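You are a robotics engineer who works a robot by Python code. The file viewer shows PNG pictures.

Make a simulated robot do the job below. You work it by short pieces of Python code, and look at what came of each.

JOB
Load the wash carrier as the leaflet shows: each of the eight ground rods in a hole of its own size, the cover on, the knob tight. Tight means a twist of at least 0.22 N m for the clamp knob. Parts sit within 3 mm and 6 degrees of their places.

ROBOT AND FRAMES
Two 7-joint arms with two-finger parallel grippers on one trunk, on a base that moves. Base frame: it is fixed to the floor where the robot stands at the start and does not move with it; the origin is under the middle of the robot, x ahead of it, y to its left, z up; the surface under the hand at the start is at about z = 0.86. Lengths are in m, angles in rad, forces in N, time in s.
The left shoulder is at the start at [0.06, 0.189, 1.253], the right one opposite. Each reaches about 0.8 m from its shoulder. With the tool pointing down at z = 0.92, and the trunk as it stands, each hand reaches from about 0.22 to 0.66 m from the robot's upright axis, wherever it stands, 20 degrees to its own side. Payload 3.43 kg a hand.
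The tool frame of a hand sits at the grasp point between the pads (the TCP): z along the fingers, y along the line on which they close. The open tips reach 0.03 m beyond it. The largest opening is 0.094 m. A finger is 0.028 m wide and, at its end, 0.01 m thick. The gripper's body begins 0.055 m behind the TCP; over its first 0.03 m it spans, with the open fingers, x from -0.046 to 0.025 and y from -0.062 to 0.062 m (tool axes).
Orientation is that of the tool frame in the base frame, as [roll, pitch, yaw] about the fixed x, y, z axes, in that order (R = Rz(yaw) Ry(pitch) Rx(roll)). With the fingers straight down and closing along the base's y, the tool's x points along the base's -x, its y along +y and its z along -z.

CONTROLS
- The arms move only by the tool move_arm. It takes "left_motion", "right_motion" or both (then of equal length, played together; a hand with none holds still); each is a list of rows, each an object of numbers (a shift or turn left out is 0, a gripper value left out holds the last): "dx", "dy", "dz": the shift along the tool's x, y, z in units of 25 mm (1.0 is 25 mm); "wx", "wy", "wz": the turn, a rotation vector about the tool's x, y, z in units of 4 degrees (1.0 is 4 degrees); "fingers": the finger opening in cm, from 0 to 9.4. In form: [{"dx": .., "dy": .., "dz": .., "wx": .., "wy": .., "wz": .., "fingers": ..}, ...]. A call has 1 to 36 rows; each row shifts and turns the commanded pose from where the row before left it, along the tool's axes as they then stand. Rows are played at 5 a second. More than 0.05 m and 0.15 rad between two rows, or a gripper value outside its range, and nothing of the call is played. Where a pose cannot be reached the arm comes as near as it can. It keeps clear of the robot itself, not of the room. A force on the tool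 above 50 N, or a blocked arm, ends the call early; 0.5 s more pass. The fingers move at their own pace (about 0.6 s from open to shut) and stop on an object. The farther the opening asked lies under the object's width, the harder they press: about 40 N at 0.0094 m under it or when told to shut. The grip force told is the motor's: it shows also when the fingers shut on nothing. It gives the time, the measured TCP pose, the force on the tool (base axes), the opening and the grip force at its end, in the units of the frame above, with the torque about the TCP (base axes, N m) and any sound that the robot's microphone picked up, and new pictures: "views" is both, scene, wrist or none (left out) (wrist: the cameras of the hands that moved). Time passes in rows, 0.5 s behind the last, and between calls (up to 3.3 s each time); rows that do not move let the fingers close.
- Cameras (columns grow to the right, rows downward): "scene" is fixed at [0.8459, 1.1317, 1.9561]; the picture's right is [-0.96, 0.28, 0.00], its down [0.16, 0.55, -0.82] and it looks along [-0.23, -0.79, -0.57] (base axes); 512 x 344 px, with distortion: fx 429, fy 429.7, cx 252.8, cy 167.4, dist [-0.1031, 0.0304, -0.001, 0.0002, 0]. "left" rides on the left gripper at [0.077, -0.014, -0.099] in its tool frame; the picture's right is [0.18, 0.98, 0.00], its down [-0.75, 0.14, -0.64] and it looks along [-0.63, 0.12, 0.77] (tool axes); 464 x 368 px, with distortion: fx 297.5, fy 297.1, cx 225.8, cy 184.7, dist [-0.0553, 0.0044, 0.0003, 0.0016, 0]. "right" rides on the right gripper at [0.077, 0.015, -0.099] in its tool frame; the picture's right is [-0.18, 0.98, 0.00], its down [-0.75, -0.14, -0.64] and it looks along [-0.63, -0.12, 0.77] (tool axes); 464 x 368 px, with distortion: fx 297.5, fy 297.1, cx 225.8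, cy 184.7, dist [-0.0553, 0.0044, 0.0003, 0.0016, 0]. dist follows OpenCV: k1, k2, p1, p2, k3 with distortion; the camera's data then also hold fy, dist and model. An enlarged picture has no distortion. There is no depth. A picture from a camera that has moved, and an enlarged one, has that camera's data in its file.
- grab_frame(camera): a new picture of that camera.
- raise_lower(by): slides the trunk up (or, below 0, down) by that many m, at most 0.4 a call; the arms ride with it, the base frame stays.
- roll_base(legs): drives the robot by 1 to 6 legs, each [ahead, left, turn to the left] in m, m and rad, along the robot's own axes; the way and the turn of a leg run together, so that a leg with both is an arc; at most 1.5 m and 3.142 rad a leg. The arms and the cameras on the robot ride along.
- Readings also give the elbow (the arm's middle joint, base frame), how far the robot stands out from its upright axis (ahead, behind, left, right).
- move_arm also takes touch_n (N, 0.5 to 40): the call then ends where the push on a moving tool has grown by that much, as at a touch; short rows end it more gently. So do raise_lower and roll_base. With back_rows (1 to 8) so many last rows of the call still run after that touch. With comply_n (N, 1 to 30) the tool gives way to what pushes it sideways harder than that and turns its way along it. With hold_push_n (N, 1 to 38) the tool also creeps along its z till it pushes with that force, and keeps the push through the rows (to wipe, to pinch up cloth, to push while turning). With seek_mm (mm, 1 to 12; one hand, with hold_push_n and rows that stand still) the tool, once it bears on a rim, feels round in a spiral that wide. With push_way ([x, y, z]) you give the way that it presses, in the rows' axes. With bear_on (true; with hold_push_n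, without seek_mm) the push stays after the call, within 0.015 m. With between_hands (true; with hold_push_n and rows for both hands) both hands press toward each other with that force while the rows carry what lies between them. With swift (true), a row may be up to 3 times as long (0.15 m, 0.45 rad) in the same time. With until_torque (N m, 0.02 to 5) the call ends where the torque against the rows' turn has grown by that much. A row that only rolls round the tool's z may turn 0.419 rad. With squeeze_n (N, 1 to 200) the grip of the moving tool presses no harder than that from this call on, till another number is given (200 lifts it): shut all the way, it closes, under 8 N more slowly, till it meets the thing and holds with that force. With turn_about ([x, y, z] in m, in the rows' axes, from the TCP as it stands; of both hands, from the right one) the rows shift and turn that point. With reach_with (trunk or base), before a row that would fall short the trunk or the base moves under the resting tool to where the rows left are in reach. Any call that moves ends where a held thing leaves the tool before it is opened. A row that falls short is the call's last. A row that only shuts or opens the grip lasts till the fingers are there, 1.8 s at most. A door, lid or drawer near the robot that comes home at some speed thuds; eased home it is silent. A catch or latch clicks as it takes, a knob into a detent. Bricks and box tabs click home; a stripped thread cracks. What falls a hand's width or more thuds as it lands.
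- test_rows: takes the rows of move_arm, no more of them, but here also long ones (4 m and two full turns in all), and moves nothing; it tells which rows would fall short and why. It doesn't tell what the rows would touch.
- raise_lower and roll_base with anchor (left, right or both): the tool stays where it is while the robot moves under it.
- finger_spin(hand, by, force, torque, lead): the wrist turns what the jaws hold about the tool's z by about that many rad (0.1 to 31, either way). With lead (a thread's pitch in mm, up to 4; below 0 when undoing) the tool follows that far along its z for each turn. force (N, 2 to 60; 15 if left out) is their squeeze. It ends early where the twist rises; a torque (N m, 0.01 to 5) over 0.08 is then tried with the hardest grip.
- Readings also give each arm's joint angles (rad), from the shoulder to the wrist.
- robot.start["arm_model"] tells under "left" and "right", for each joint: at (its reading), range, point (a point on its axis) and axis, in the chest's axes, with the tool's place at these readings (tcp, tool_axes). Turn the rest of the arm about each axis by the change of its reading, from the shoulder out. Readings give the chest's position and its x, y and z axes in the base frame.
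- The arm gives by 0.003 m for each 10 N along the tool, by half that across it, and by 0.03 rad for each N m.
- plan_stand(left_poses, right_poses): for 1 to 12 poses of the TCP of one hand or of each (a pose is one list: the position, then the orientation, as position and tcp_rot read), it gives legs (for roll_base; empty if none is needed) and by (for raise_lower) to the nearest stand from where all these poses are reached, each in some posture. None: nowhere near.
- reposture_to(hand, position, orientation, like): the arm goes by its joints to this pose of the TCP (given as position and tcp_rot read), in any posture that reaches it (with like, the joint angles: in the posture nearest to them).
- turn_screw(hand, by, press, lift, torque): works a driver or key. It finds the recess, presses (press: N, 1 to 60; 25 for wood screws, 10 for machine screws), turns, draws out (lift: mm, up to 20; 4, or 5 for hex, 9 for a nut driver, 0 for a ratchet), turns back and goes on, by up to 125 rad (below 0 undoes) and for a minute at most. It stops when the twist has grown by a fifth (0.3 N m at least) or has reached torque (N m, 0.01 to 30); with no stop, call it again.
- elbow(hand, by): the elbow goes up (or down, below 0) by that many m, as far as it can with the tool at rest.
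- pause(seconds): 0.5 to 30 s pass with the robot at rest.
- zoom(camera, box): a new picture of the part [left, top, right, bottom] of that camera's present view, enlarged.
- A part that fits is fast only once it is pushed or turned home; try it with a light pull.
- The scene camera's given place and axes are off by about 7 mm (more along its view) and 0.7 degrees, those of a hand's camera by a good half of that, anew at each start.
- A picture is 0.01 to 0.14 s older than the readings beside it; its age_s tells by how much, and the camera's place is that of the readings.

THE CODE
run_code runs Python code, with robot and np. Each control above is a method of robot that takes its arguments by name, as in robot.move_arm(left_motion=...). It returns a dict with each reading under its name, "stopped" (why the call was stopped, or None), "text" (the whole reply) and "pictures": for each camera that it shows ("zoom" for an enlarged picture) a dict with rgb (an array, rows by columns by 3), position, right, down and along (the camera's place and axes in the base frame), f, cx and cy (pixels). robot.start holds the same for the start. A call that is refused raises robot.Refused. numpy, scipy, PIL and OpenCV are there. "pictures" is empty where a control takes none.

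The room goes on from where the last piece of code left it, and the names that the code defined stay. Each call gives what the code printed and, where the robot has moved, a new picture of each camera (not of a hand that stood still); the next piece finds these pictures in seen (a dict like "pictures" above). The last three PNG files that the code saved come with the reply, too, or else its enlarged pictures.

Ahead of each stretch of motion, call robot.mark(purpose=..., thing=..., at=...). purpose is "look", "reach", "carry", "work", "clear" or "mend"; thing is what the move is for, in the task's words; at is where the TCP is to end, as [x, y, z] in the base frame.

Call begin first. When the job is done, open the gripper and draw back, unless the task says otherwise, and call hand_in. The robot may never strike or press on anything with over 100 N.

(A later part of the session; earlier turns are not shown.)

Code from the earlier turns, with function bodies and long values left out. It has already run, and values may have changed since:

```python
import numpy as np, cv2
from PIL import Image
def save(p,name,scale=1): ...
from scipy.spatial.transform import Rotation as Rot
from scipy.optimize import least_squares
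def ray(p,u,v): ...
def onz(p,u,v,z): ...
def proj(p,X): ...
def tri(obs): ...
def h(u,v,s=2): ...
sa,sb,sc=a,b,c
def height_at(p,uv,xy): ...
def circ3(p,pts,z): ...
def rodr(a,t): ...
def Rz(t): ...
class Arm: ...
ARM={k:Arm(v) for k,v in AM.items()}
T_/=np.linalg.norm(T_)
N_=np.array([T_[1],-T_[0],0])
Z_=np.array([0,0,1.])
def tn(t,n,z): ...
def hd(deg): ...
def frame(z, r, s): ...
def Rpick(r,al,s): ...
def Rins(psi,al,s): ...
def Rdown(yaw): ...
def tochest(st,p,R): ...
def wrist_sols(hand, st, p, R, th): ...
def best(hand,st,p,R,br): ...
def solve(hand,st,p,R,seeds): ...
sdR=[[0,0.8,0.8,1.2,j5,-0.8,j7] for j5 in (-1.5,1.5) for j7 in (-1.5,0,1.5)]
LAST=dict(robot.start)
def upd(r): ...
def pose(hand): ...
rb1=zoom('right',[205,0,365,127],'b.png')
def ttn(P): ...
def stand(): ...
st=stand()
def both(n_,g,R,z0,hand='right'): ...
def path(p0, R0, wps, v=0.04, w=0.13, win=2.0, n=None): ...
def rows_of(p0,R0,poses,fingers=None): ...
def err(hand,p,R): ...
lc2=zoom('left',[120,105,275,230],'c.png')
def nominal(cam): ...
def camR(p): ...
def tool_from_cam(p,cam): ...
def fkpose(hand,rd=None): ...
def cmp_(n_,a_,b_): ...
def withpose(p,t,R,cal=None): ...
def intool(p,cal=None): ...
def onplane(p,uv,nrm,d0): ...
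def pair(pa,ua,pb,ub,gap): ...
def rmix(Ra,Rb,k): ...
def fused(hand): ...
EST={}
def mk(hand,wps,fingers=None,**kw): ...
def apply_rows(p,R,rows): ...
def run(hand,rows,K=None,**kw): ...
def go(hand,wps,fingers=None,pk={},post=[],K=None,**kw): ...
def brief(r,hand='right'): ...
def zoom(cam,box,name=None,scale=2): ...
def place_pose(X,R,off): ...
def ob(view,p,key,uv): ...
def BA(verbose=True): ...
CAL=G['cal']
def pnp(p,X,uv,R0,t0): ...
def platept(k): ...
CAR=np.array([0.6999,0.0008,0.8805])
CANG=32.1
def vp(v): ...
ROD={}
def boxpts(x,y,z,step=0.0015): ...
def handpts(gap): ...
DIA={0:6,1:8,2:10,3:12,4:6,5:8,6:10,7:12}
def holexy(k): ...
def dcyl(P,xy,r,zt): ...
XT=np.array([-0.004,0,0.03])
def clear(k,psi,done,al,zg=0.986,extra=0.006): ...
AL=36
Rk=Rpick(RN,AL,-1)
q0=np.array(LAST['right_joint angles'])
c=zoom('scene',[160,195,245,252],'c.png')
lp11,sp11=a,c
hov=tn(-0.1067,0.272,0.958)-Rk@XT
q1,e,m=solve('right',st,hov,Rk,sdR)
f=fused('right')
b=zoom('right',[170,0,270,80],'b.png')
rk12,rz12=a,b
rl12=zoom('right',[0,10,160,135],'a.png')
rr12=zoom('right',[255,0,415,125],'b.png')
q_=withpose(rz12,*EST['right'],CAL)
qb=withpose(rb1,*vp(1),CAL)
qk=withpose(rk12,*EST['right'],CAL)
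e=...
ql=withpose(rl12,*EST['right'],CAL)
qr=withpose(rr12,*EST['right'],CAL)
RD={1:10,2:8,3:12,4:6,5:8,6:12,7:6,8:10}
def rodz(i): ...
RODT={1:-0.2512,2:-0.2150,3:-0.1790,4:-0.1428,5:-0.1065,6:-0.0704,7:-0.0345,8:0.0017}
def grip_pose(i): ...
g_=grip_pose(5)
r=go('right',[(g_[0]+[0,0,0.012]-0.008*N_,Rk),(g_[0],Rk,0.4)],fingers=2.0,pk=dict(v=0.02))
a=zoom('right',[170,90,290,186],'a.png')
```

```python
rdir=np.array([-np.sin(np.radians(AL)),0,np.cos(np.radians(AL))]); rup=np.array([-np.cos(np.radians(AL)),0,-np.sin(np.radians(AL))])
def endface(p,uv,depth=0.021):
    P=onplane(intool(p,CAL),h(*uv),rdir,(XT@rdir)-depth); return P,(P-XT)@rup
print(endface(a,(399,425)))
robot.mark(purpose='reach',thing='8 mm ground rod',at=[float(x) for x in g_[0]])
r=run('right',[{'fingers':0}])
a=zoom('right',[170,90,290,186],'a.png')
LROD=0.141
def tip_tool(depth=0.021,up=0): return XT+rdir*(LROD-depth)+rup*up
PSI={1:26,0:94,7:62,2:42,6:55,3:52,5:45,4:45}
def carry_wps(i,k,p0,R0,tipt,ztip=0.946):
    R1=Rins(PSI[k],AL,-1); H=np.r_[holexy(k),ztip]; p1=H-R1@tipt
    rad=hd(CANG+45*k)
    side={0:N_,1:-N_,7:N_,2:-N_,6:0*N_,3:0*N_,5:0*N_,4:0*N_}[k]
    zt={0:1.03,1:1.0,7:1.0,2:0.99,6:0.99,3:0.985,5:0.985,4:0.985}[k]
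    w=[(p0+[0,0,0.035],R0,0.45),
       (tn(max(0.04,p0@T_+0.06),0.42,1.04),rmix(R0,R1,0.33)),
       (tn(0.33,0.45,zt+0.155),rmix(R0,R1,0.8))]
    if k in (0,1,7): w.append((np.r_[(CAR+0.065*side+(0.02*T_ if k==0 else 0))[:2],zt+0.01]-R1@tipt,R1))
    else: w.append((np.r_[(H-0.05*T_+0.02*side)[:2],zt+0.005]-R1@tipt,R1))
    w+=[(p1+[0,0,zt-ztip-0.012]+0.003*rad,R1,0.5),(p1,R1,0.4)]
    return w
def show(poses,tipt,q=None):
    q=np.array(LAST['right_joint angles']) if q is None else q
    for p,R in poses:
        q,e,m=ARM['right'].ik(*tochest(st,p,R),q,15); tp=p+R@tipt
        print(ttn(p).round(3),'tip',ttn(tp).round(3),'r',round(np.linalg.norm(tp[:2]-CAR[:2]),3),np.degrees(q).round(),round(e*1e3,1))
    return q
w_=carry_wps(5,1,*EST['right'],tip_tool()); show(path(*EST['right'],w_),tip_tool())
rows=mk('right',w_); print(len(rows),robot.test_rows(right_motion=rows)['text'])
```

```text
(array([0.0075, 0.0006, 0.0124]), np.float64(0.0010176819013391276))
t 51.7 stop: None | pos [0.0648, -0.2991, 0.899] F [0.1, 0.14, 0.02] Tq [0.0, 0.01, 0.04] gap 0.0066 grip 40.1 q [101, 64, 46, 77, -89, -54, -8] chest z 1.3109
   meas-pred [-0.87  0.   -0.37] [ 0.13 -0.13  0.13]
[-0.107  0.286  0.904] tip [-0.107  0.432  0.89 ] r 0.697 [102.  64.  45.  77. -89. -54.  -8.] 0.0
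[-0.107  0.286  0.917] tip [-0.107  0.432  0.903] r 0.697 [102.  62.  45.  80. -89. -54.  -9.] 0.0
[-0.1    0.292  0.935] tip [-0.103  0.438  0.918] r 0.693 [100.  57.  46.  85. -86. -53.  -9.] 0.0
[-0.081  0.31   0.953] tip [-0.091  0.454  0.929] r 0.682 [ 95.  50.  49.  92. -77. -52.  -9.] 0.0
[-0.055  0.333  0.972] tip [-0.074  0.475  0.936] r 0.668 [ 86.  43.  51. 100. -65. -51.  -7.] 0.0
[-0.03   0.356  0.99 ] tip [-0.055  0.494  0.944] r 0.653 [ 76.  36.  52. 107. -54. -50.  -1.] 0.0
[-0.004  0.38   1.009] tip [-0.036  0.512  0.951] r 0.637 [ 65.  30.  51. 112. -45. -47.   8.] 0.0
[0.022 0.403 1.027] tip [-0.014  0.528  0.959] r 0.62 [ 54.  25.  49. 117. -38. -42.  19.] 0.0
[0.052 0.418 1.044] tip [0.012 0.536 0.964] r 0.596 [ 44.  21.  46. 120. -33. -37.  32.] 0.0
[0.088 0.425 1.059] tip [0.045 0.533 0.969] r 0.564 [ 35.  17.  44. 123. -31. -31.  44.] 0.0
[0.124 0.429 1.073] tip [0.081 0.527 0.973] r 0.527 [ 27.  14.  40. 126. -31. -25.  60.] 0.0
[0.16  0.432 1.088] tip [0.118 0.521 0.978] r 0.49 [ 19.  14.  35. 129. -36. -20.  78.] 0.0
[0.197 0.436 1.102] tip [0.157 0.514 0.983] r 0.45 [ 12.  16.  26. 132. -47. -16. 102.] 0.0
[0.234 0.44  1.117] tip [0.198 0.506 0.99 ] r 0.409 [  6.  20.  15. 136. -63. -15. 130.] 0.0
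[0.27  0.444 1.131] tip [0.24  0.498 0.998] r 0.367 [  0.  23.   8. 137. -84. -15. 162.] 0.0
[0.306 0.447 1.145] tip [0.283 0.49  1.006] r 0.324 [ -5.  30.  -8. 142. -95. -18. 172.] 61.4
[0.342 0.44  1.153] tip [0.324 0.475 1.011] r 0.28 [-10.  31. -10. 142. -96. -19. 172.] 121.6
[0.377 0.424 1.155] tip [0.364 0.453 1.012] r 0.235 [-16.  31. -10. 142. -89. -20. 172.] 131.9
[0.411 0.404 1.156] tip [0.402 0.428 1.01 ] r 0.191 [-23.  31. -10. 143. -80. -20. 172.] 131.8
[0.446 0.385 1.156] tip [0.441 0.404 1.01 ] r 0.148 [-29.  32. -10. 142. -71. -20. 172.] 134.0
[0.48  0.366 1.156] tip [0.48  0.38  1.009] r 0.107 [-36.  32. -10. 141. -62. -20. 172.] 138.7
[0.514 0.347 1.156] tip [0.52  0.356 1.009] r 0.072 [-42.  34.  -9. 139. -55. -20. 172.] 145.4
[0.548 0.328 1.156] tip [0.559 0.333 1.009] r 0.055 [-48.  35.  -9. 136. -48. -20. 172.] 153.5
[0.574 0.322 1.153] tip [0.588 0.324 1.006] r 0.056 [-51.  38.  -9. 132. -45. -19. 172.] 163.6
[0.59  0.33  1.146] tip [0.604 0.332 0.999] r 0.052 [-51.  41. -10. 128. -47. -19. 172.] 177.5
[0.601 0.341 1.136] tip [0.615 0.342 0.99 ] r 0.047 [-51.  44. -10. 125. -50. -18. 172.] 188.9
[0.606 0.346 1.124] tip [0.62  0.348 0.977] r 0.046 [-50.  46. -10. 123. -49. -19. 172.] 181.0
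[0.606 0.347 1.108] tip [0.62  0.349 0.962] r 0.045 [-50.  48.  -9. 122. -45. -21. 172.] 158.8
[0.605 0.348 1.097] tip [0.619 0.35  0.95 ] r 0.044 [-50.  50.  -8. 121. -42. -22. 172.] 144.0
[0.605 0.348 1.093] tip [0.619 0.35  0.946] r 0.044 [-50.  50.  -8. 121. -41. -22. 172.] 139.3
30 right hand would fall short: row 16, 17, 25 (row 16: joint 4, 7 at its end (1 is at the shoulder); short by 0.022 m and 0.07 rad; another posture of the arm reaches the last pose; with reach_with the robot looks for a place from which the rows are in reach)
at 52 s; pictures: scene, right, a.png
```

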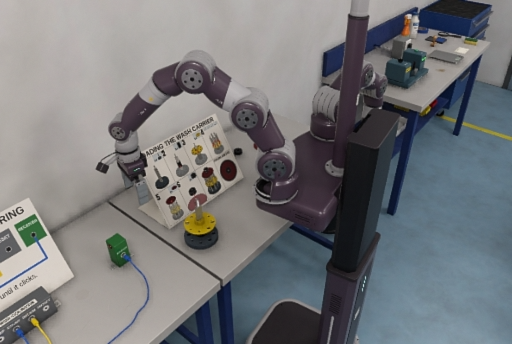

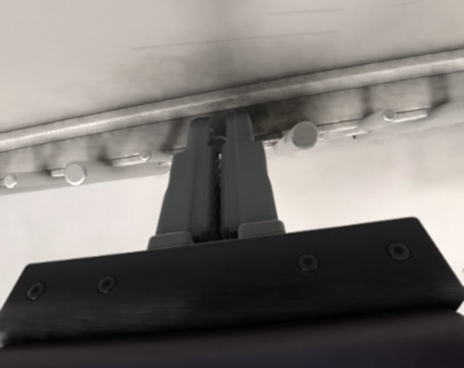

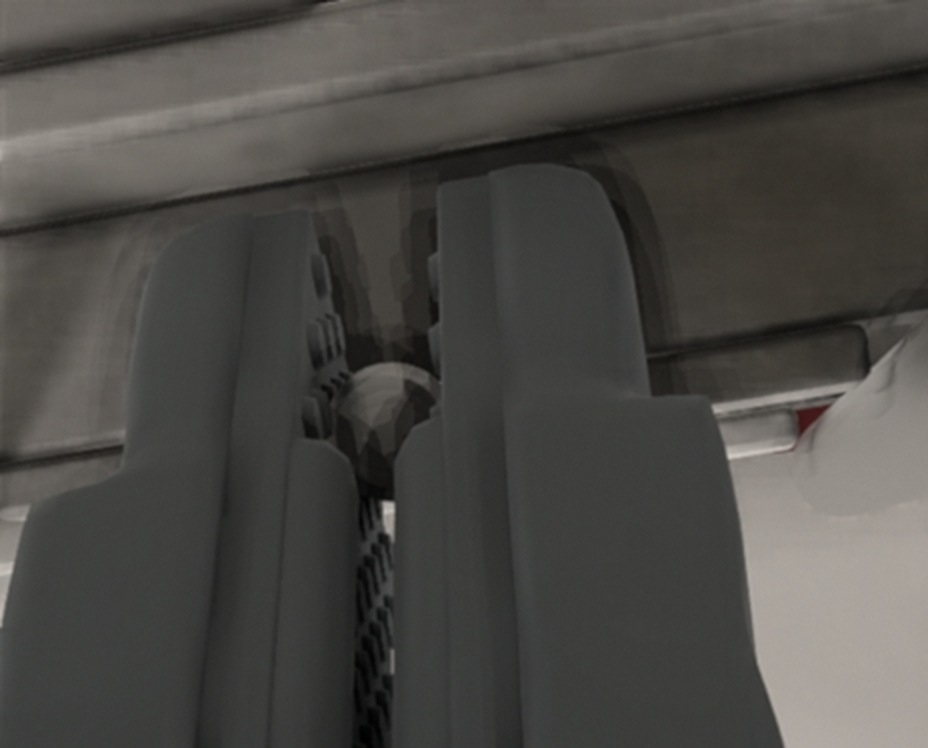

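```python
QI=np.radians([-33,35,50,70,-85,-30,-130]); QP=np.radians([101,60,48,80,-89,-54,-8])
def ikb(p,R,q0): 
    q,e,m=ARM['right'].ik(*tochest(st,p,R),q0,60); assert e<2e-3,e; return q
def fkb(q):
    p,R=ARM['right'].fk(q); return Rz(st[2])@p+[st[0],st[1],st[3]],Rz(st[2])@R
def arc(pa,Ra,qa,pb,Rb,qb,n=10,bump=0.0,rbump=0.0):
    qa=ikb(pa,Ra,qa); qb=ikb(pb,Rb,qb); out=[]
    for s_ in np.linspace(0,1,n+1)[1:-1]:
        p,R=fkb(qa+(qb-qa)*s_); out.append((p+np.array([0,0,bump*np.sin(np.pi*s_)])+rbump*np.sin(np.pi*s_)*N_,R))
    return out+[(pb,Rb)]
def carry_wps(k,p0,R0,tipt,ztip=0.946):
    R1=Rins(PSI[k],AL,-1); H=np.r_[holexy(k),ztip]; p1=H-R1@tipt
    zt={0:1.03,1:0.99,7:1.0,2:0.985,6:0.985,3:0.98,5:0.98,4:0.98}[k]
    off={0:0.03*N_-0.005*T_,1:-0.02*N_-0.01*T_,7:0.02*N_-0.02*T_,2:-0.012*N_-0.012*T_,6:0.012*N_-0.012*T_,3:-0.012*T_,5:-0.012*T_,4:-0.012*T_}[k]
    pl_=p0+[0,0,0.03]; pb=p1+off+[0,0,zt-ztip]
    return [(pl_,R0,0.45)],arc(pl_,R0,QP,pb,R1,QI,bump=0.035)+[(p1+[0,0,0.015],R1,0.5),(p1,R1,0.4)]
w1,w2=carry_wps(1,*EST['right'],tip_tool())
ps=path(*EST['right'],w1+w2,v=0.045,w=0.146); print(len(ps)); show(ps,tip_tool())
rows=rows_of(*EST['right'],ps); print(len(rows),robot.test_rows(right_motion=rows[:36])['text'])
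```

```text
36
[-0.107  0.286  0.905] tip [-0.107  0.432  0.89 ] r 0.697 [102.  64.  45.  77. -89. -54.  -8.] 0.0
[-0.107  0.287  0.918] tip [-0.105  0.434  0.904] r 0.695 [101.  61.  45.  80. -89. -54.  -9.] 0.0
[-0.103  0.298  0.932] tip [-0.093  0.444  0.916] r 0.684 [ 99.  58.  45.  83. -88. -53. -11.] 0.0
[-0.096  0.318  0.94 ] tip [-0.071  0.462  0.921] r 0.664 [ 94.  56.  45.  85. -88. -52. -15.] 0.0
[-0.089  0.34   0.948] tip [-0.048  0.48   0.924] r 0.643 [ 89.  54.  45.  86. -88. -51. -19.] 0.0
[-0.079  0.362  0.956] tip [-0.023  0.495  0.927] r 0.621 [ 84.  51.  45.  87. -87. -49. -22.] 0.0
[-0.067  0.383  0.963] tip [0.003 0.508 0.93 ] r 0.598 [ 79.  49.  45.  88. -87. -48. -26.] 0.0
[-0.054  0.404  0.971] tip [0.029 0.519 0.932] r 0.576 [ 74.  47.  44.  89. -86. -47. -30.] 0.0
[-0.038  0.424  0.979] tip [0.055 0.528 0.934] r 0.553 [ 69.  45.  44.  90. -86. -45. -33.] 0.0
[-0.02   0.442  0.987] tip [0.082 0.536 0.936] r 0.529 [ 64.  44.  44.  91. -85. -44. -37.] 0.0
[-0.001  0.461  0.995] tip [0.108 0.542 0.938] r 0.506 [ 59.  42.  43.  91. -85. -43. -41.] 0.0
[0.02  0.478 1.003] tip [0.134 0.546 0.94 ] r 0.482 [ 54.  40.  43.  92. -85. -42. -44.] 0.0
[0.043 0.493 1.011] tip [0.161 0.547 0.941] r 0.458 [ 49.  38.  42.  93. -85. -40. -48.] 0.0
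[0.067 0.508 1.018] tip [0.187 0.549 0.943] r 0.434 [ 44.  37.  42.  94. -84. -39. -52.] 0.0
[0.093 0.52  1.026] tip [0.212 0.548 0.944] r 0.411 [ 39.  35.  41.  94. -84. -38. -55.] 0.0
[0.121 0.53  1.033] tip [0.238 0.546 0.946] r 0.386 [ 34.  34.  41.  95. -84. -36. -59.] 0.0
[0.149 0.538 1.041] tip [0.263 0.543 0.947] r 0.363 [ 28.  33.  40.  95. -83. -35. -63.] 0.0
[0.179 0.544 1.048] tip [0.287 0.538 0.948] r 0.339 [ 23.  31.  40.  96. -83. -34. -66.] 0.0
[0.21  0.547 1.055] tip [0.312 0.532 0.949] r 0.314 [ 18.  30.  40.  96. -82. -32. -70.] 0.0
[0.241 0.548 1.062] tip [0.336 0.526 0.951] r 0.291 [ 13.  29.  39.  97. -82. -31. -74.] 0.0
[0.273 0.547 1.068] tip [0.359 0.518 0.952] r 0.266 [  8.  28.  39.  97. -81. -30. -78.] 0.0
[0.305 0.542 1.075] tip [0.383 0.508 0.954] r 0.241 [  3.  27.  39.  97. -80. -28. -83.] 0.0
[0.338 0.535 1.081] tip [0.406 0.499 0.956] r 0.216 [ -2.  26.  39.  97. -80. -27. -86.] 0.0
[0.37  0.525 1.087] tip [0.429 0.487 0.958] r 0.191 [ -7.  24.  39.  97. -79. -26. -91.] 0.0
[0.401 0.511 1.093] tip [0.452 0.474 0.96 ] r 0.165 [-12.  23.  39.  97. -78. -24. -95.] 0.0
[0.432 0.496 1.099] tip [0.474 0.46  0.963] r 0.139 [ -18.   22.   39.   97.  -77.  -23. -100.] 0.0
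[0.461 0.477 1.105] tip [0.496 0.445 0.966] r 0.112 [ -23.   21.   40.   97.  -76.  -22. -104.] 0.0
[0.489 0.455 1.111] tip [0.517 0.427 0.969] r 0.084 [ -28.   19.   41.   96.  -75.  -21. -109.] 0.0
[0.516 0.431 1.116] tip [0.539 0.409 0.973] r 0.056 [ -33.   17.   42.   96.  -74.  -19. -113.] 0.0
[0.541 0.405 1.122] tip [0.559 0.389 0.977] r 0.029 [ -39.   15.   44.   95.  -73.  -18. -117.] 0.0
[0.562 0.375 1.128] tip [0.579 0.366 0.982] r 0.017 [ -44.   13.   46.   93.  -72.  -16. -122.] 0.0
[0.583 0.347 1.132] tip [0.597 0.344 0.986] r 0.037 [ -49.   12.   48.   92.  -72.  -15. -126.] 0.0
[0.596 0.337 1.126] tip [0.611 0.338 0.98 ] r 0.048 [ -51.   13.   49.   89.  -72.  -15. -128.] 0.0
[0.603 0.344 1.11 ] tip [0.617 0.346 0.964] r 0.046 [ -50.   15.   51.   84.  -72.  -15. -129.] 0.0
[0.605 0.348 1.097] tip [0.619 0.35  0.951] r 0.044 [ -50.   17.   54.   81.  -71.  -15. -130.] 0.0
[0.605 0.348 1.093] tip [0.619 0.35  0.946] r 0.044 [ -50.   17.   56.   79.  -71.  -15. -131.] 0.0
36 every row is in reach
at 52 s; pictures: scene
```

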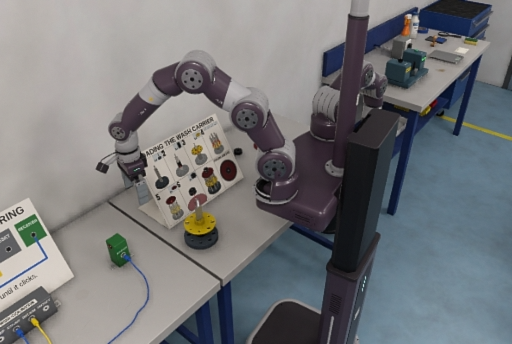

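```python
from scipy.interpolate import PchipInterpolator,CubicSpline
DONE=[]
def obst(P,rad=0.0,skip=None):
    L=(P-CAR)@Rz(np.radians(CANG)); db=np.hypot(np.linalg.norm(np.maximum(np.abs(L[:,:2])-[0.012,0.0045],0),axis=1),np.maximum(P[:,2]-1.0105,0)).min()
    d={'post':min(db,dcyl(P,CAR[:2],0.004,1.04)),'plate':min(dcyl(P,CAR[:2],0.056,0.9365),dcyl(P,CAR[:2],0.018,0.953))+rad}
    d['rods']=min([dcyl(P,holexy(j),DIA[j]/2000,1.01) for j in DONE if j!=skip]+[9])
    t,n,z=P@T_,P@N_,P[:,2]
    dn=((0.51+(np.minimum(z,1.125)-0.86)*0.565)-n)*0.87
    d['leaf']=np.sqrt(np.maximum(dn,0)**2+np.maximum(0.215-t,0)**2+np.maximum(t-0.645,0)**2+np.maximum(z-1.125,0)**2).min()
    Lp=(P-EST['left'][0])@EST['left'][1]
    d['left']=min(np.linalg.norm(np.maximum(np.abs(Lp-[-0.01,0,-0.15])-[0.045,0.062,0.095],0),axis=1).min(),np.linalg.norm(np.maximum(np.abs(Lp-[0,0,-0.012])-[0.016,0.064,0.043],0),axis=1).min())
    d['table']=(z-0.862)[n>0.18].min()+rad if (n>0.18).any() else 9
    return {k:v-rad for k,v in d.items()}
HP=np.vstack([handpts(0.014)[::7],boxpts((0.058,0.115),(-0.008,0.04),(-0.14,-0.085),0.006),boxpts((-.045,.045),(-.045,.045),(-.25,-.12),0.012)])
def check(poses,tipt=None,rad=0.006,q=None):
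    out={};q=np.array(LAST['right_joint angles']) if q is None else q; qs=[]
    for i,(p,R) in enumerate(poses):
        for nm,P,rr_ in [('hand',HP@R.T+p,0)]+([('rod',(tipt-np.linspace(0,LROD,30)[:,None]*rdir)@R.T+p,rad)] if tipt is not None else []):
            for k,v in obst(P,rr_).items():
                if v<out.get((nm,k),(9,))[0]: out[(nm,k)]=(v,i)
        q,e,m=ARM['right'].ik(*tochest(st,p,R),q,12); qs.append(np.r_[np.degrees(q),e*1e3])
    qs=np.array(qs); print({a_+'-'+b_:(round(v[0]*1e3),v[1]) for (a_,b_),v in out.items() if v[0]<0.07}); print('q min',qs.min(0).round(),'max',qs.max(0).round(),'step',np.abs(np.diff(qs,axis=0)).max(0).round())
    return q
APP={1:[(0.535,0.322,0.992),(0.607,0.332,0.985)],0:[(0.545,0.445,1.02),(0.628,0.412,1.02)],7:[(0.53,0.45,1.0),(0.607,0.433,0.985)],2:[(0.50,0.345,0.99),(0.578,0.332,0.98)],
     6:[(0.49,0.43,0.99),(0.575,0.434,0.98)],3:[(0.47,0.37,0.99),(0.548,0.35,0.98)],5:[(0.47,0.42,0.99),(0.548,0.418,0.98)],4:[(0.46,0.395,0.99),(0.535,0.384,0.98)]}
def carry_wps(k,p0,R0,tipt,ztip=0.946):
    R1=Rins(PSI[k],AL,-1); H=np.r_[holexy(k),ztip]; p1=H-R1@tipt
    pl_=p0+[0,0,0.03]; tip0=pl_+R0@tipt
    qa=ikb(pl_,R0,QP); qb=ikb(p1+[0,0,0.04],R1,QI)
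    t0=tip0@T_; A1,A2=[tn(*x) for x in APP[k]]
    sp_=CubicSpline([0,0.33,0.62,0.86,1],[tip0,tn(0.45*t0+0.2,0.46,0.96),tn(0.1*t0+0.365,0.44,0.985),A1,A2],bc_type='natural')
    w=[(pl_,R0,0.45)]
    for s_ in np.linspace(0,1,15)[1:]:
        R=fkb(qa+(qb-qa)*s_)[1] if s_<1 else R1
        w.append((sp_(s_)-R@tipt,R))
    return w+[(p1+[0,0,0.015],R1,0.5),(p1,R1,0.4)]
TIPT=tip_tool(up=0.0012)
w_=carry_wps(1,*EST['right'],TIPT)
ps=path(*EST['right'],w_,v=0.046,w=0.147); print(len(ps)); show(ps[::2],TIPT); check(ps,TIPT,0.004)
rows=rows_of(*EST['right'],ps); print(len(rows),robot.test_rows(right_motion=rows[:36])['text'])
```

```text
36
[-0.107  0.286  0.905] tip [-0.107  0.432  0.892] r 0.697 [102.  64.  45.  77. -89. -54.  -8.] 0.0
[-0.101  0.289  0.933] tip [-0.091  0.435  0.918] r 0.681 [101.  58.  46.  83. -90. -53. -11.] 0.0
[-0.081  0.3    0.951] tip [-0.039  0.44   0.929] r 0.63 [ 97.  52.  47.  87. -94. -50. -20.] 0.0
[-0.057  0.32   0.97 ] tip [0.014 0.445 0.938] r 0.577 [ 91.  46.  48.  91. -96. -47. -30.] 0.0
[-0.029  0.345  0.99 ] tip [0.065 0.45  0.946] r 0.527 [ 82.  40.  49.  96. -95. -45. -40.] 0.0
[0.004 0.376 1.009] tip [0.115 0.456 0.954] r 0.478 [ 72.  34.  50. 100. -93. -43. -49.] 0.0
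[0.043 0.408 1.029] tip [0.162 0.461 0.962] r 0.433 [ 61.  28.  50. 103. -90. -41. -57.] 0.0
[0.087 0.44  1.048] tip [0.208 0.466 0.968] r 0.389 [ 49.  23.  49. 105. -87. -39. -64.] 0.0
[0.137 0.464 1.066] tip [0.252 0.467 0.974] r 0.346 [ 36.  20.  47. 107. -85. -37. -70.] 0.0
[0.194 0.478 1.083] tip [0.297 0.461 0.979] r 0.301 [ 24.  16.  46. 109. -83. -34. -77.] 0.0
[0.257 0.474 1.098] tip [0.345 0.443 0.984] r 0.25 [ 12.  12.  46. 111. -78. -31. -85.] 0.0
[0.326 0.451 1.112] tip [0.395 0.412 0.988] r 0.195 [ -3.   7.  47. 113. -71. -28. -95.] 0.0
[0.396 0.415 1.123] tip [0.447 0.375 0.991] r 0.14 [ -19.    3.   49.  113.  -61.  -24. -106.] 0.0
[0.462 0.377 1.131] tip [0.497 0.341 0.992] r 0.098 [ -34.    1.   50.  110.  -53.  -20. -116.] 0.0
[0.519 0.348 1.134] tip [0.541 0.322 0.991] r 0.074 [ -45.    3.   50.  104.  -52.  -16. -124.] 0.0
[0.563 0.334 1.134] tip [0.578 0.323 0.988] r 0.059 [ -50.    8.   48.   98.  -58.  -14. -130.] 0.0
[0.595 0.336 1.125] tip [0.608 0.336 0.978] r 0.049 [ -51.   15.   46.   92.  -66.  -15. -133.] 0.0
[0.606 0.348 1.097] tip [0.619 0.35  0.951] r 0.044 [ -50.   19.   49.   84.  -67.  -16. -135.] 0.0
{'hand-post': (31, 35), 'hand-table': (14, 0), 'rod-post': (29, 35), 'rod-plate': (9, 35), 'rod-table': (29, 0)}
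q min [ -51.    2.   45.   77.  -95.  -54. -135.    0.] max [102.  64.  51. 114. -50. -15.  -8.   0.] step [8. 3. 3. 4. 5. 2. 5. 0.]
36 every row is in reach
at 52 s; pictures: scene
```

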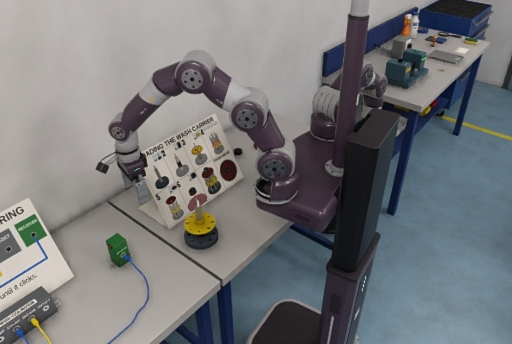

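```python
def seat_tcp(k,tipt): return [float(x) for x in np.r_[holexy(k),0.868]-Rins(PSI[k],AL,-1)@tipt]
w_=carry_wps(1,*EST['right'],TIPT,ztip=0.948)
ps=path(*EST['right'],w_,v=0.046,w=0.147); rows=rows_of(*EST['right'],ps)
robot.mark(purpose='carry',thing='8 mm ground rod',at=seat_tcp(1,TIPT))
r=run('right',rows)
LB=[120,105,275,230]; SB=[160,186,245,243]
a=zoom('left',LB,'a.png'); b=zoom('scene',SB,'b.png'); c=zoom('right',[120,30,340,240],'c.png')
print(EST['right'][0]+EST['right'][1]@TIPT,holexy(1))
```

```text
t 60.0 stop: None | pos [0.6994, 0.0365, 1.0943] F [0.0, 0.1, -0.6] Tq [-0.03, 0.0, 0.02] gap 0.0066 grip 40.4 q [-50, 14, 61, 74, -82, -15, -119] chest z 1.3156
   meas-pred [ 1.42 -1.09 -0.2 ] [ 0.2   0.34 -0.04]
[0.7102 0.0434 0.9478] [0.7097 0.0438]
at 60 s; pictures: scene, right, a.png, b.png, c.png
```

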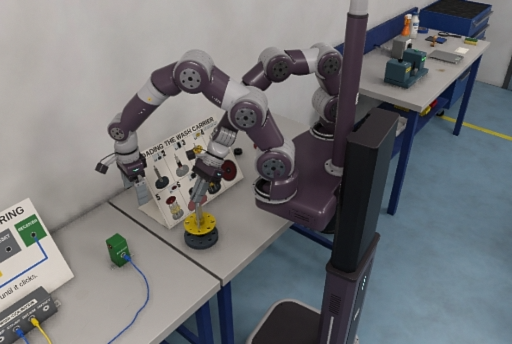

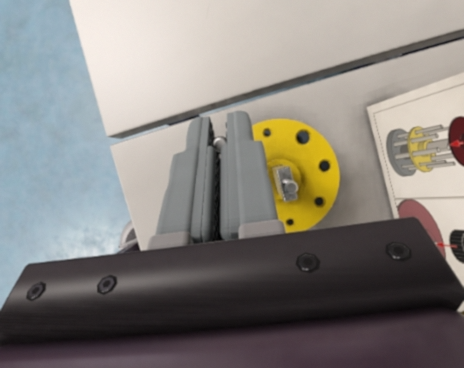

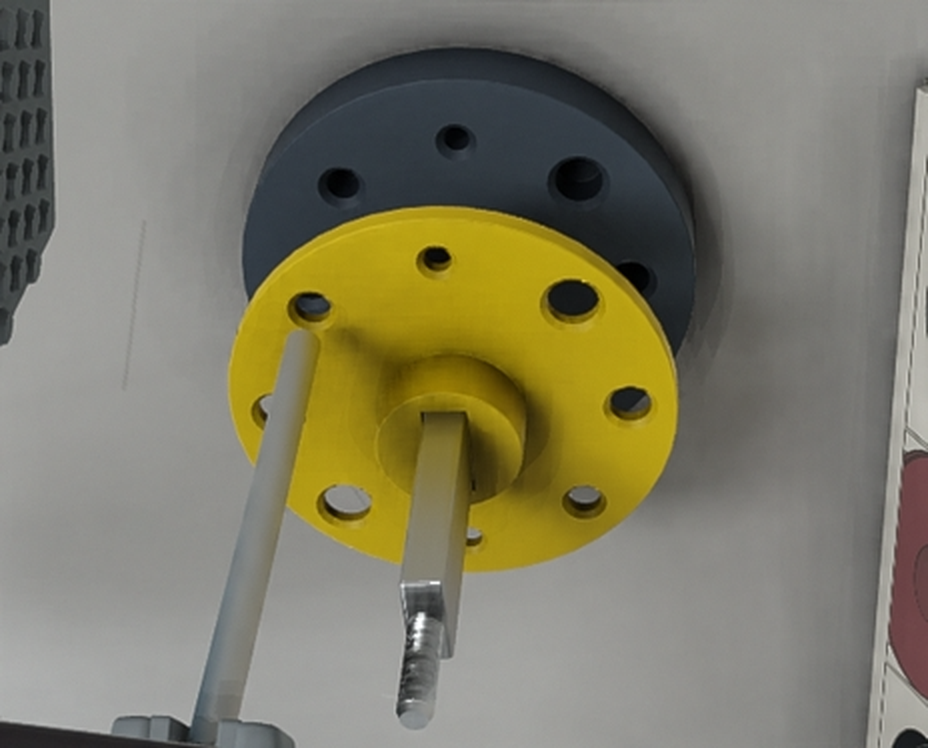

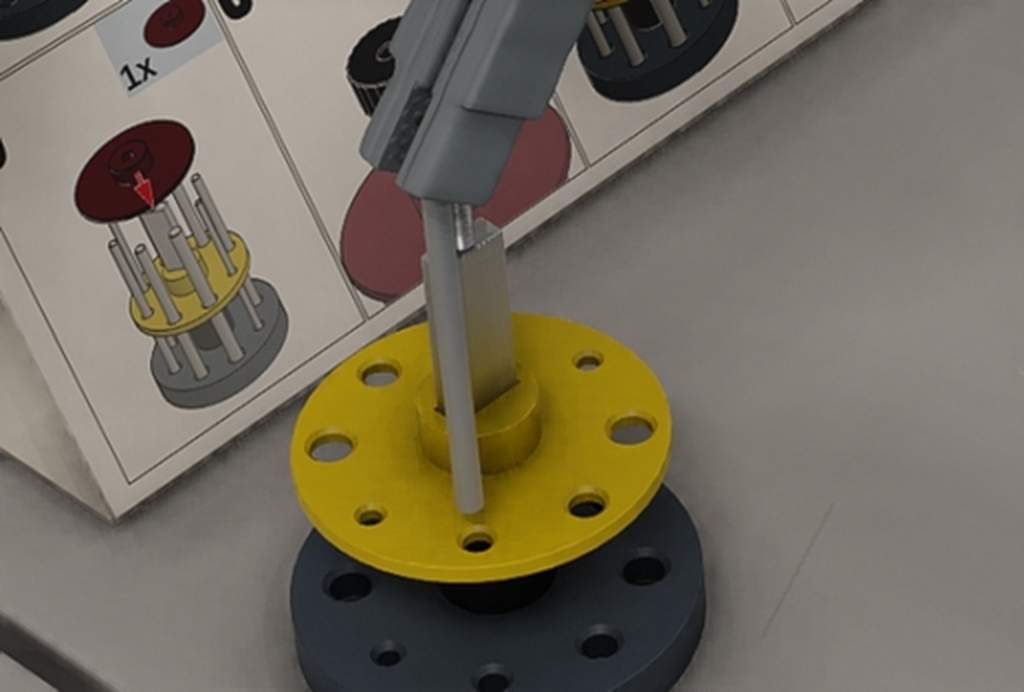

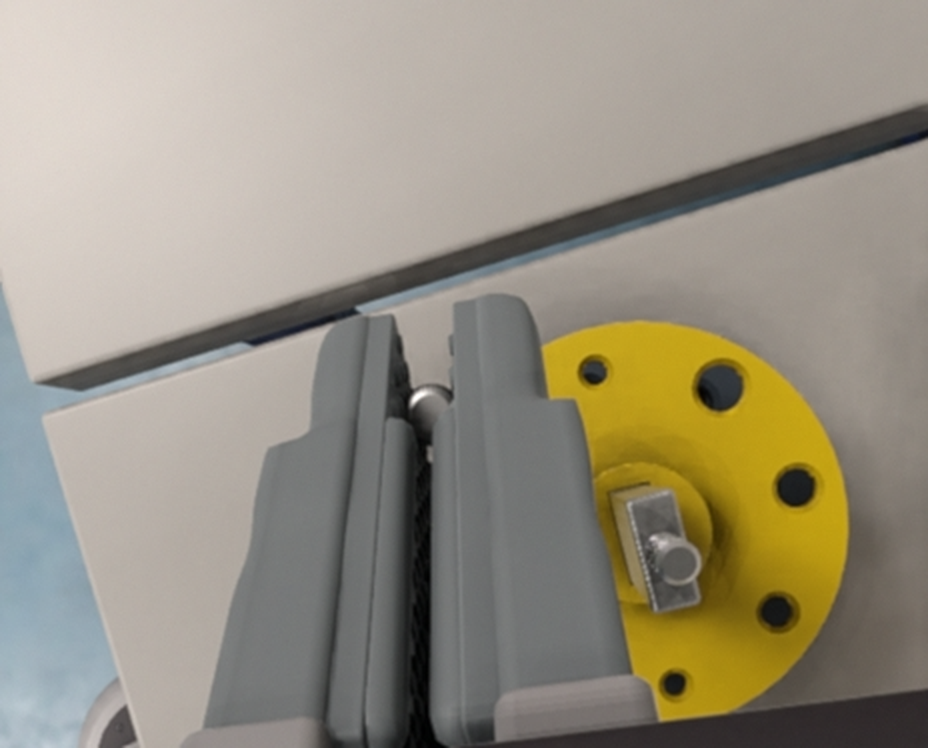

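```python
from scipy.ndimage import map_coordinates,gaussian_filter
l13,s13,r13=a,b,c
def adj(p,d):
    q=dict(p); W=Rot.from_rotvec(d[3:]).as_matrix()@camR(p); q['position']=np.array(p['position'])+d[:3]; q['right'],q['down'],q['along']=W.T; return q
def setcam(p,ref):
    q=dict(p)
    for k in('position','right','down','along'): q[k]=ref[k]
    return q
bS={6:(399,400),7:(350,473),0:(389,545),1:(492,570),2:(599,533),3:(644,459),4:(602,389)}
pS={6:(380,263),7:(331,336),0:(372,407),1:(478,431),2:(586,394),3:(632,320),4:(588,251)}
bL={0:(455,136),1:(341,182),2:(308,283),3:(369,372),5:(587,370),6:(630,276),7:(578,178)}
bL2={0:(454,142),1:(340,187),7:(577,183)}
pL={0:(435,262),1:(311,310),2:(275,415),3:(344,506),5:(583,502),6:(629,407),7:(571,304)}
def bh(k): return np.r_[holexy(k),CAR[2]]
def res(x):
    S=adj(sa,x[:6]); L=adj(lc2,x[6:12]); L2=adj(setcam(lp11,L),x[12:18]); S2=setcam(sp11,S)
    ph=lambda k: np.r_[CAR[:2]+x[18:20],0.9365+x[20]]+0.0441*hd(CANG+45*k+np.degrees(x[21]))
    stud=np.r_[CAR[:2],1.0392+x[22]]; o=[]
    for p_,D,fn in((S,bS,bh),(S2,pS,ph),(L,bL,bh),(L2,bL2,bh),(L2,pL,ph)):
        for k,uv in D.items(): o+=list((proj(p_,fn(k))[0]-h(*uv))/0.5)
    for p_,uv in((S,(454,61)),(L,(414,714)),(L2,(412,720))): o+=list((proj(p_,stud)[0]-h(*uv))/0.5)
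    o+=list(x[:3]/0.007)+list(x[3:6]/0.008)+list(x[6:9]/0.003)+list(x[9:12]/0.006)+list(x[12:15]/0.001)+list(x[15:18]/0.002)+list(x[18:20]/0.0005)+[x[20]/0.001,x[21]/0.02,x[22]/0.001]
    return np.array(o)
s_=least_squares(res,np.zeros(23),x_scale=1e-3); x=s_.x; print((x*1e3).round(2),s_.cost,np.abs(s_.fun).max())
SCAM=adj(sa,x[:6]); LCAM=adj(setcam(lp11,adj(lc2,x[6:12])),x[12:18]); PLX=x[18:22].copy()
def ph(k): return np.r_[CAR[:2]+PLX[:2],0.9365+PLX[2]]+0.0441*hd(CANG+45*k+np.degrees(PLX[3]))
LREF=dict(LCAM)
def gray(p): return cv2.cvtColor(np.asarray(p['rgb']).astype(np.uint8),cv2.COLOR_RGB2GRAY).astype(np.float32)
def reg_left(p):
    q=setcam(p,LREF); g0,g1=gray(LREF),gray(p); sh=[]
    pts=[ph(k) for k in range(8) if k!=4]+[bh(0),bh(1),bh(7),np.r_[CAR[:2],0.8805]+0.061*hd(20),np.r_[CAR[:2],0.8805]+0.061*hd(-25)]
    for X_ in pts:
        u0=proj(LREF,X_)[0]; u1=proj(q,X_)[0]; a0=np.round(u0).astype(int); a1=np.round(u1).astype(int); w=14; m=8
        if min(a1)<w+m or min(a0)<w: continue
        Tm=g0[a0[1]-w:a0[1]+w+1,a0[0]-w:a0[0]+w+1]; I=g1[a1[1]-w-m:a1[1]+w+m+1,a1[0]-w-m:a1[0]+w+m+1]
        C=cv2.matchTemplate(I,Tm,cv2.TM_CCOEFF_NORMED); j,i=np.unravel_index(C.argmax(),C.shape)
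        if C.max()<0.93 or i in(0,2*m) or j in(0,2*m): continue
        sub=lambda a_,b_,c_:0.5*(a_-c_)/(a_-2*b_+c_)
        sh.append(a1+[i-m+sub(*C[j,i-1:i+2]),j-m+sub(*C[j-1:j+2,i])]+(u0-a0)-u1)
    sh=np.array(sh); d=np.median(sh,0); q['cx']=q['cx']+d[0]; q['cy']=q['cy']+d[1]
    print('left shift',d.round(2),len(sh),sh.std(0).round(2)); return q
def fitrod(p,tip,top,rad,rng=0.006,f0=0.04,f1=0.92):
    view=tip-p['position']; u=np.cross(Z_,view); u/=np.linalg.norm(u)
    I=gaussian_filter(np.asarray(p['rgb']).astype(float),(0.6,0.6,0))
    fs=np.linspace(f0,f1,70); ds=np.arange(-rng-rad-0.001,rng+rad+0.001,0.00005)
    P=tip+fs[:,None,None]*(top-tip)+ds[None,:,None]*u
    uv=proj(p,P.reshape(-1,3)); V=np.stack([map_coordinates(I[:,:,c_],[uv[:,1],uv[:,0]],order=1,mode='nearest') for c_ in range(3)],-1).reshape(len(fs),len(ds),3)
    Gd=np.sqrt(np.linalg.norm(np.gradient(gaussian_filter(V,(0.7,2,0)),axis=1),axis=2))
    d0=np.arange(-rng,rng,0.0001); best_=None
    D=d0[:,None,None]*(1-fs)+d0[None,:,None]*fs; row=np.arange(len(fs))
    sc_=0
    for sg in(1,-1): sc_=sc_+Gd[row,np.clip(np.round((D+sg*rad-ds[0])/0.00005).astype(int),0,len(ds)-1)].mean(-1)
    i,j=np.unravel_index(sc_.argmax(),sc_.shape); return u,d0[i],d0[j],sc_.max()/np.median(sc_)
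def overlay(p,segs,name,crop=None,scale=3):
    im=cv2.resize(np.asarray(p['rgb']).astype(np.uint8),None,fx=scale,fy=scale,interpolation=cv2.INTER_CUBIC)
    for A,B,col in segs:
        for f in np.linspace(0,1,25):
            uv=(proj(p,A+f*(B-A))[0]+0.5)*scale-0.5; cv2.circle(im,tuple(np.round(uv*16).astype(int)),18,col,-1,cv2.LINE_AA,4)
    if crop is not None:
        uv=(proj(p,np.array(crop))+0.5)*scale; lo=np.maximum(uv.min(0)-70,0).astype(int); hi=(uv.max(0)+70).astype(int); im=im[lo[1]:hi[1],lo[0]:hi[0]]
    return im
def sidebyside(ims,name):
    H=max(i.shape[0] for i in ims); Image.fromarray(np.hstack([np.pad(i,((0,H-i.shape[0]),(0,6),(0,0))) for i in ims])).save(name)
def measure(k,l,s,tipt,rng=0.006,f0=0.04):
    pT,RT=EST['right']; tip=pT+RT@tipt; top=pT+RT@(tipt-0.11*rdir); rad=DIA[k]/2000
    cams=[reg_left(l),setcam(s,SCAM)]; F=[fitrod(c_,tip,top,rad,rng,f0) for c_ in cams]
    U=np.array([f[0][:2] for f in F]); dt=np.linalg.solve(U,[f[1] for f in F]); dp=np.linalg.solve(U,[f[2] for f in F])
    tip2=tip+np.r_[dt,0]; top2=top+np.r_[dp,0]; ax=(top2-tip2)/np.linalg.norm(top2-tip2)
    print('fits',[(round(f[1]*1e3,1),round(f[2]*1e3,1),round(f[3],2)) for f in F])
    print('tip-hole mm',((tip2-ph(k))*1e3).round(2),'tilt deg',np.degrees(ax[:2]).round(2),'plate-base',((ph(k)-bh(k))[:2]*1e3).round(2))
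    ims=[overlay(c_,[(tip2+sg*rad*f[0],top2+sg*rad*f[0],(255,0,0)) for sg in(1,-1)]+[(ph(k),ph(k)+[0,0,0.012],(0,90,255)),(tip2-rad*f[0],tip2+rad*f[0],(0,255,0))],'',crop=[ph(k),top2]) for c_,f in zip(cams,F)]
    sidebyside(ims,'m.png'); return tip2,ax
tip2,ax=measure(1,l13,s13,TIPT)
```

```text
[-6.15  3.    8.75  2.32 -7.81 -5.89 -3.14  0.81  0.32 -2.32  6.44  5.83  0.68  0.25 -0.46  0.63 -0.81  0.82  0.24 -0.07  0.05  6.11 -0.43] 13.790651042567232 1.496423405576877
left shift [ 0.49 -0.8 ] 11 [0.36 0.21]
fits [(np.float64(-0.3), np.float64(-0.1), np.float64(2.65)), (np.float64(0.6), np.float64(0.3), np.float64(2.12))]
tip-hole mm [ 1.1   0.04 11.27] tilt deg [ 0.08 -0.3 ] plate-base [-0.02 -0.01]
at 60 s; pictures: m.png
```

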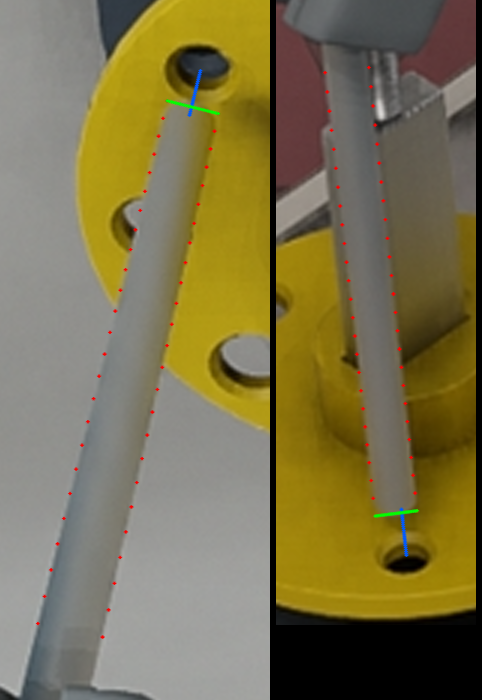

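```python
def insert(k,tip2,ax,zend=0.858,touch=7):
    pT,RT=EST['right']; Rc=Rot.from_rotvec(np.cross(ax,Z_)).as_matrix(); R1=Rc@RT; off=RT.T@(tip2-pT)
    xy=0.65*ph(k)[:2]+0.35*bh(k)[:2]
    w=[(np.r_[xy,tip2[2]-0.003]-R1@off,R1,0.7),(np.r_[xy,zend]-R1@off,R1)]
    r=go('right',w,pk=dict(v=0.005,win=1),touch_n=touch)
    print('tip now',EST['right'][0]+EST['right'][1]@off); return r
r=insert(1,tip2,ax)
a=zoom('left',LB,'a.png'); b=zoom('scene',[160,195,245,252],'b.png')
```

```text
t 64.4 stop: stopped in row 20 (right hand): the force on the tool changed by as much as was asked; the commanded pose now lies on the row's line, as far along as the tool got | pos [0.6995, 0.0364, 1.0136] F [-0.3, 0.2, 0.2] Tq [0.08, -0.01, 0.01] gap 0.0066 grip 39.7 q [-50, 22, 78, 52, -71, -15, -131] chest z 1.3156
    ["stopped in row 20 (right hand): the force on the tool changed by as much as was asked; the commanded pose now lies on the row's line, as far along as the tool got"]
   meas-pred [ 1.48 -0.82  8.16] [-0.24 -0.06  0.02]
tip now [0.7114 0.0423 0.8662]
at 64 s; pictures: scene, right, a.png, b.png
```

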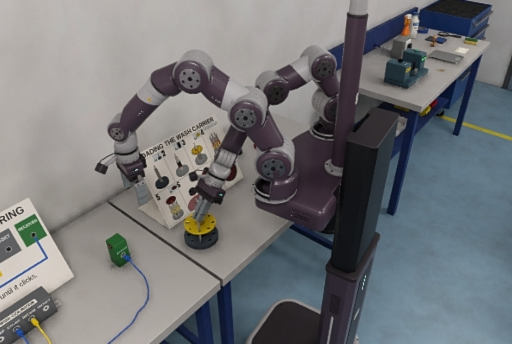

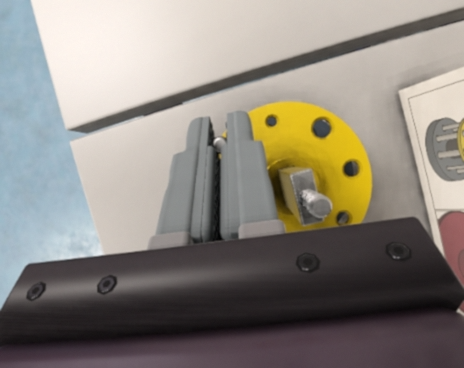

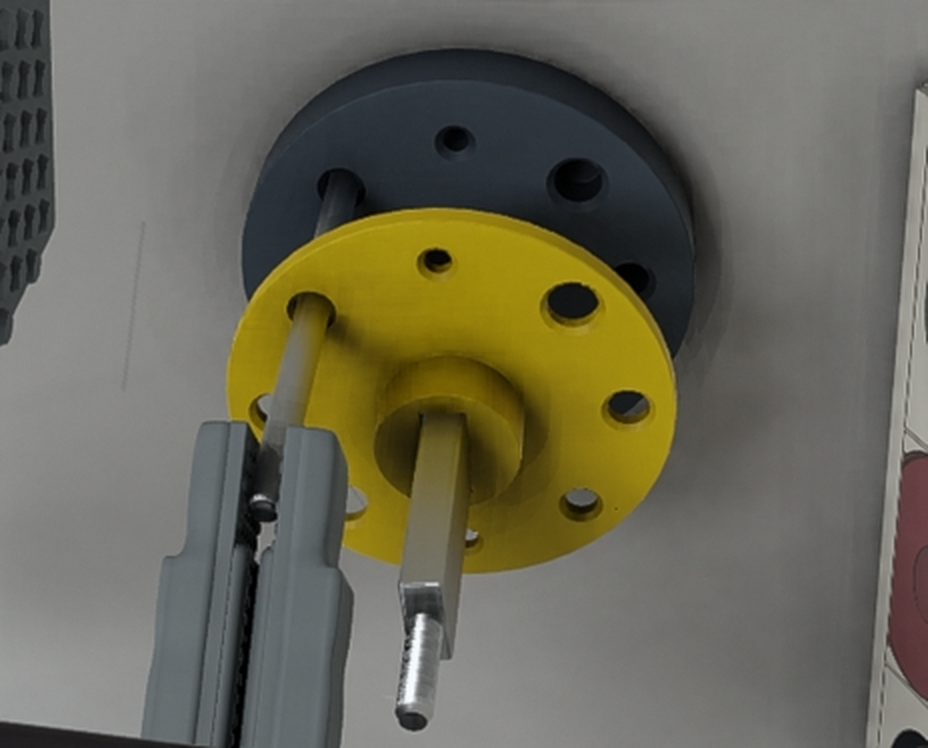

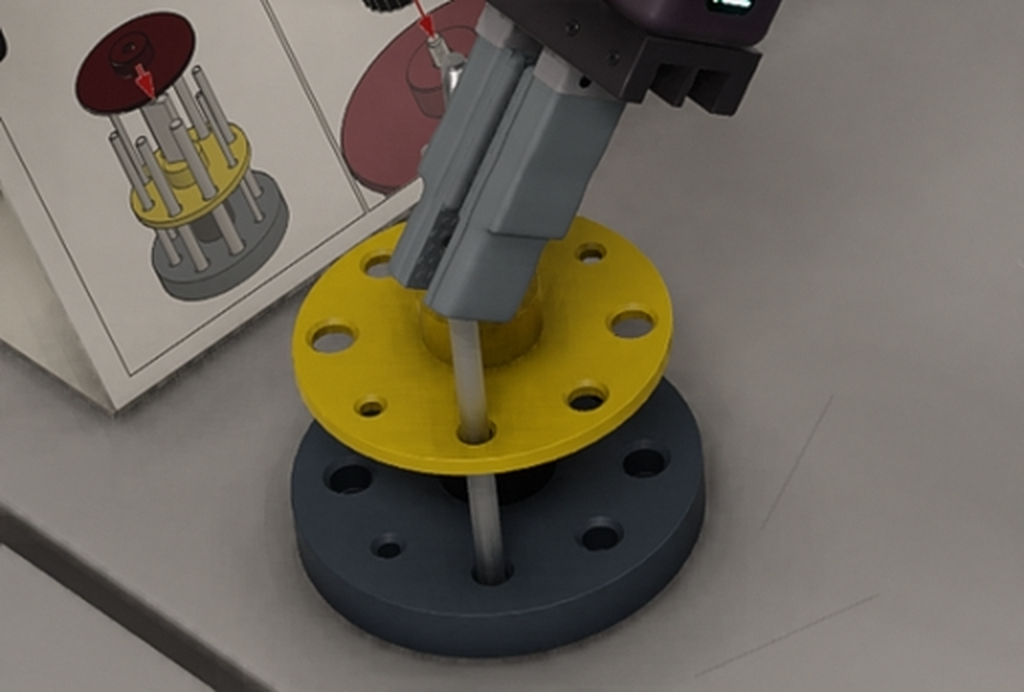

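```python
def hover_pose(i): return (grip_pose(i)[0]+[0,0,0.027]-0.012*N_,Rk)
def return_wps(k,i,p0,R0):
    up=0.07 if k in(0,1) else 0.048
    pa=p0+[0,0,up]-0.012*hd(PSI[k]); pb=hover_pose(i)[0]+[0,0,0.012]
    qa=ikb(pa,R0,QI); qb=ikb(pb,Rk,QP); fa=pa+R0@XT; fb=pb+Rk@XT; t0=fb@T_
    sp_=CubicSpline([0,0.35,0.68,1],[fa,tn(0.36+0.1*t0,0.45,1.055),tn(0.14+0.5*t0,0.43,1.0),fb],bc_type='natural')
    w=[(p0+[0,0,0.03],R0,0.45),(pa,R0,0.6)]
    for s_ in np.linspace(0,1,15)[1:]:
        R=fkb(qa+(qb-qa)*s_)[1] if s_<1 else Rk
        w.append((sp_(s_)-R@XT,R))
    return w+[hover_pose(i)+(0.5,)]
def fit36(p0,R0,w_):
    ww,vv=0.147,0.046; ps=path(p0,R0,w_,v=vv,w=ww)
    while len(ps)>36: ww+=0.003; vv+=0.0008; ps=path(p0,R0,w_,v=vv,w=ww)
    rows=rows_of(p0,R0,ps)
    big=max(max(np.linalg.norm([r['wx'],r['wy'],r['wz']])*np.radians(4)/0.1495,np.linalg.norm([r['dx'],r['dy'],r['dz']])*0.025/0.0497) for r in rows)
    return ps,rows,big>1
def release(k):
    pT,RT=EST['right']
    robot.mark(purpose='clear',thing='%d mm ground rod'%DIA[k],at=[float(x) for x in pT+[0,0,0.034]])
    rows=[{'fingers':DIA[k]/10+0.45}]+mk('right',[(pT+[0,0,0.034],RT)],v=0.017,win=1)
    r=run('right',rows,K=0.3); DONE.append(k); return r
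def return_wps(k,i,p0,R0):
    up=0.04 if k in(0,1) else 0.018
    pa=p0+[0,0,up]-0.012*hd(PSI[k]); pb=hover_pose(i)[0]+[0,0,0.012]
    qa=ikb(pa,R0,QI); qb=ikb(pb,Rk,QP); fa=pa+R0@XT; fb=pb+Rk@XT; t0=fb@T_
    sp_=CubicSpline([0,0.35,0.68,1],[fa,tn(0.36+0.1*t0,0.45,1.055),tn(0.14+0.5*t0,0.43,1.0),fb],bc_type='natural')
    w=[(pa,R0,0.7)]
    for s_ in np.linspace(0,1,15)[1:]:
        R=fkb(qa+(qb-qa)*s_)[1] if s_<1 else Rk
        w.append((sp_(s_)-R@XT,R))
    return w+[hover_pose(i)+(0.5,)]
def plan_return(k,i):
    ps,rows,sw=fit36(*EST['right'],return_wps(k,i,*EST['right']))
    for j,r_ in enumerate(rows):
        if j>=10: r_['fingers']=RD[i]/10+1.2
    print(len(rows),'swift',sw); check(ps); return ps,rows,sw
r=release(1)
ps,rows,sw=plan_return(1,7); t_=robot.test_rows(right_motion=rows)['text']; print(t_)
show(ps[::3],XT)
```

```text
t 66.0 stop: None | pos [0.6981, 0.0375, 1.0481] F [-0.1, -0.5, -0.2] Tq [-0.02, 0.02, -0.01] gap 0.0126 grip 0.1 q [-50, 17, 73, 61, -75, -15, -127] chest z 1.3156
   meas-pred [-0.9   0.7   1.71] [ 0.05  0.02 -0.  ]
34 swift False
{'hand-post': (10, 0), 'hand-rods': (16, 0), 'hand-table': (35, 33)}
q min [ -50.    7.   45.   65.  -82.  -54. -127.    0.] max [106.  62.  70. 116. -55. -15. -28.   0.] step [6. 3. 3. 6. 4. 2. 5. 0.]
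every row is in reach
[0.604 0.349 1.055] tip [0.618 0.351 1.029] r 0.043 [ -50.   16.   70.   65.  -74.  -15. -128.] 0.0
[0.553 0.368 1.089] tip [0.567 0.37  1.062] r 0.023 [ -44.    8.   65.   81.  -70.  -16. -123.] 0.0
[0.48  0.402 1.089] tip [0.494 0.405 1.062] r 0.097 [ -33.    5.   62.   92.  -62.  -19. -117.] 0.0
[0.406 0.43  1.087] tip [0.42  0.433 1.06 ] r 0.175 [ -20.    7.   56.  103.  -58.  -23. -109.] 0.0
[0.331 0.447 1.079] tip [0.346 0.451 1.053] r 0.251 [ -5.  11.  51. 110. -57. -29. -99.] 0.0
[0.256 0.451 1.066] tip [0.272 0.458 1.041] r 0.325 [ 11.  15.  49. 114. -59. -34. -90.] 0.0
[0.184 0.442 1.047] tip [0.201 0.452 1.024] r 0.393 [ 28.  21.  49. 114. -61. -39. -80.] 0.0
[0.12  0.42  1.026] tip [0.136 0.434 1.004] r 0.455 [ 45.  28.  49. 113. -65. -44. -70.] 0.0
[0.066 0.386 1.002] tip [0.08  0.405 0.982] r 0.508 [ 63.  36.  50. 110. -68. -48. -60.] 0.0
[0.022 0.344 0.977] tip [0.031 0.367 0.959] r 0.557 [ 81.  45.  49. 106. -73. -50. -49.] 0.0
[-0.017  0.297  0.951] tip [-0.014  0.323  0.935] r 0.604 [ 98.  55.  46. 101. -79. -53. -36.] 0.0
[-0.034  0.274  0.926] tip [-0.034  0.3    0.911] r 0.627 [106.  62.  44.  96. -82. -54. -28.] 0.0
at 66 s; pictures: scene, right
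```

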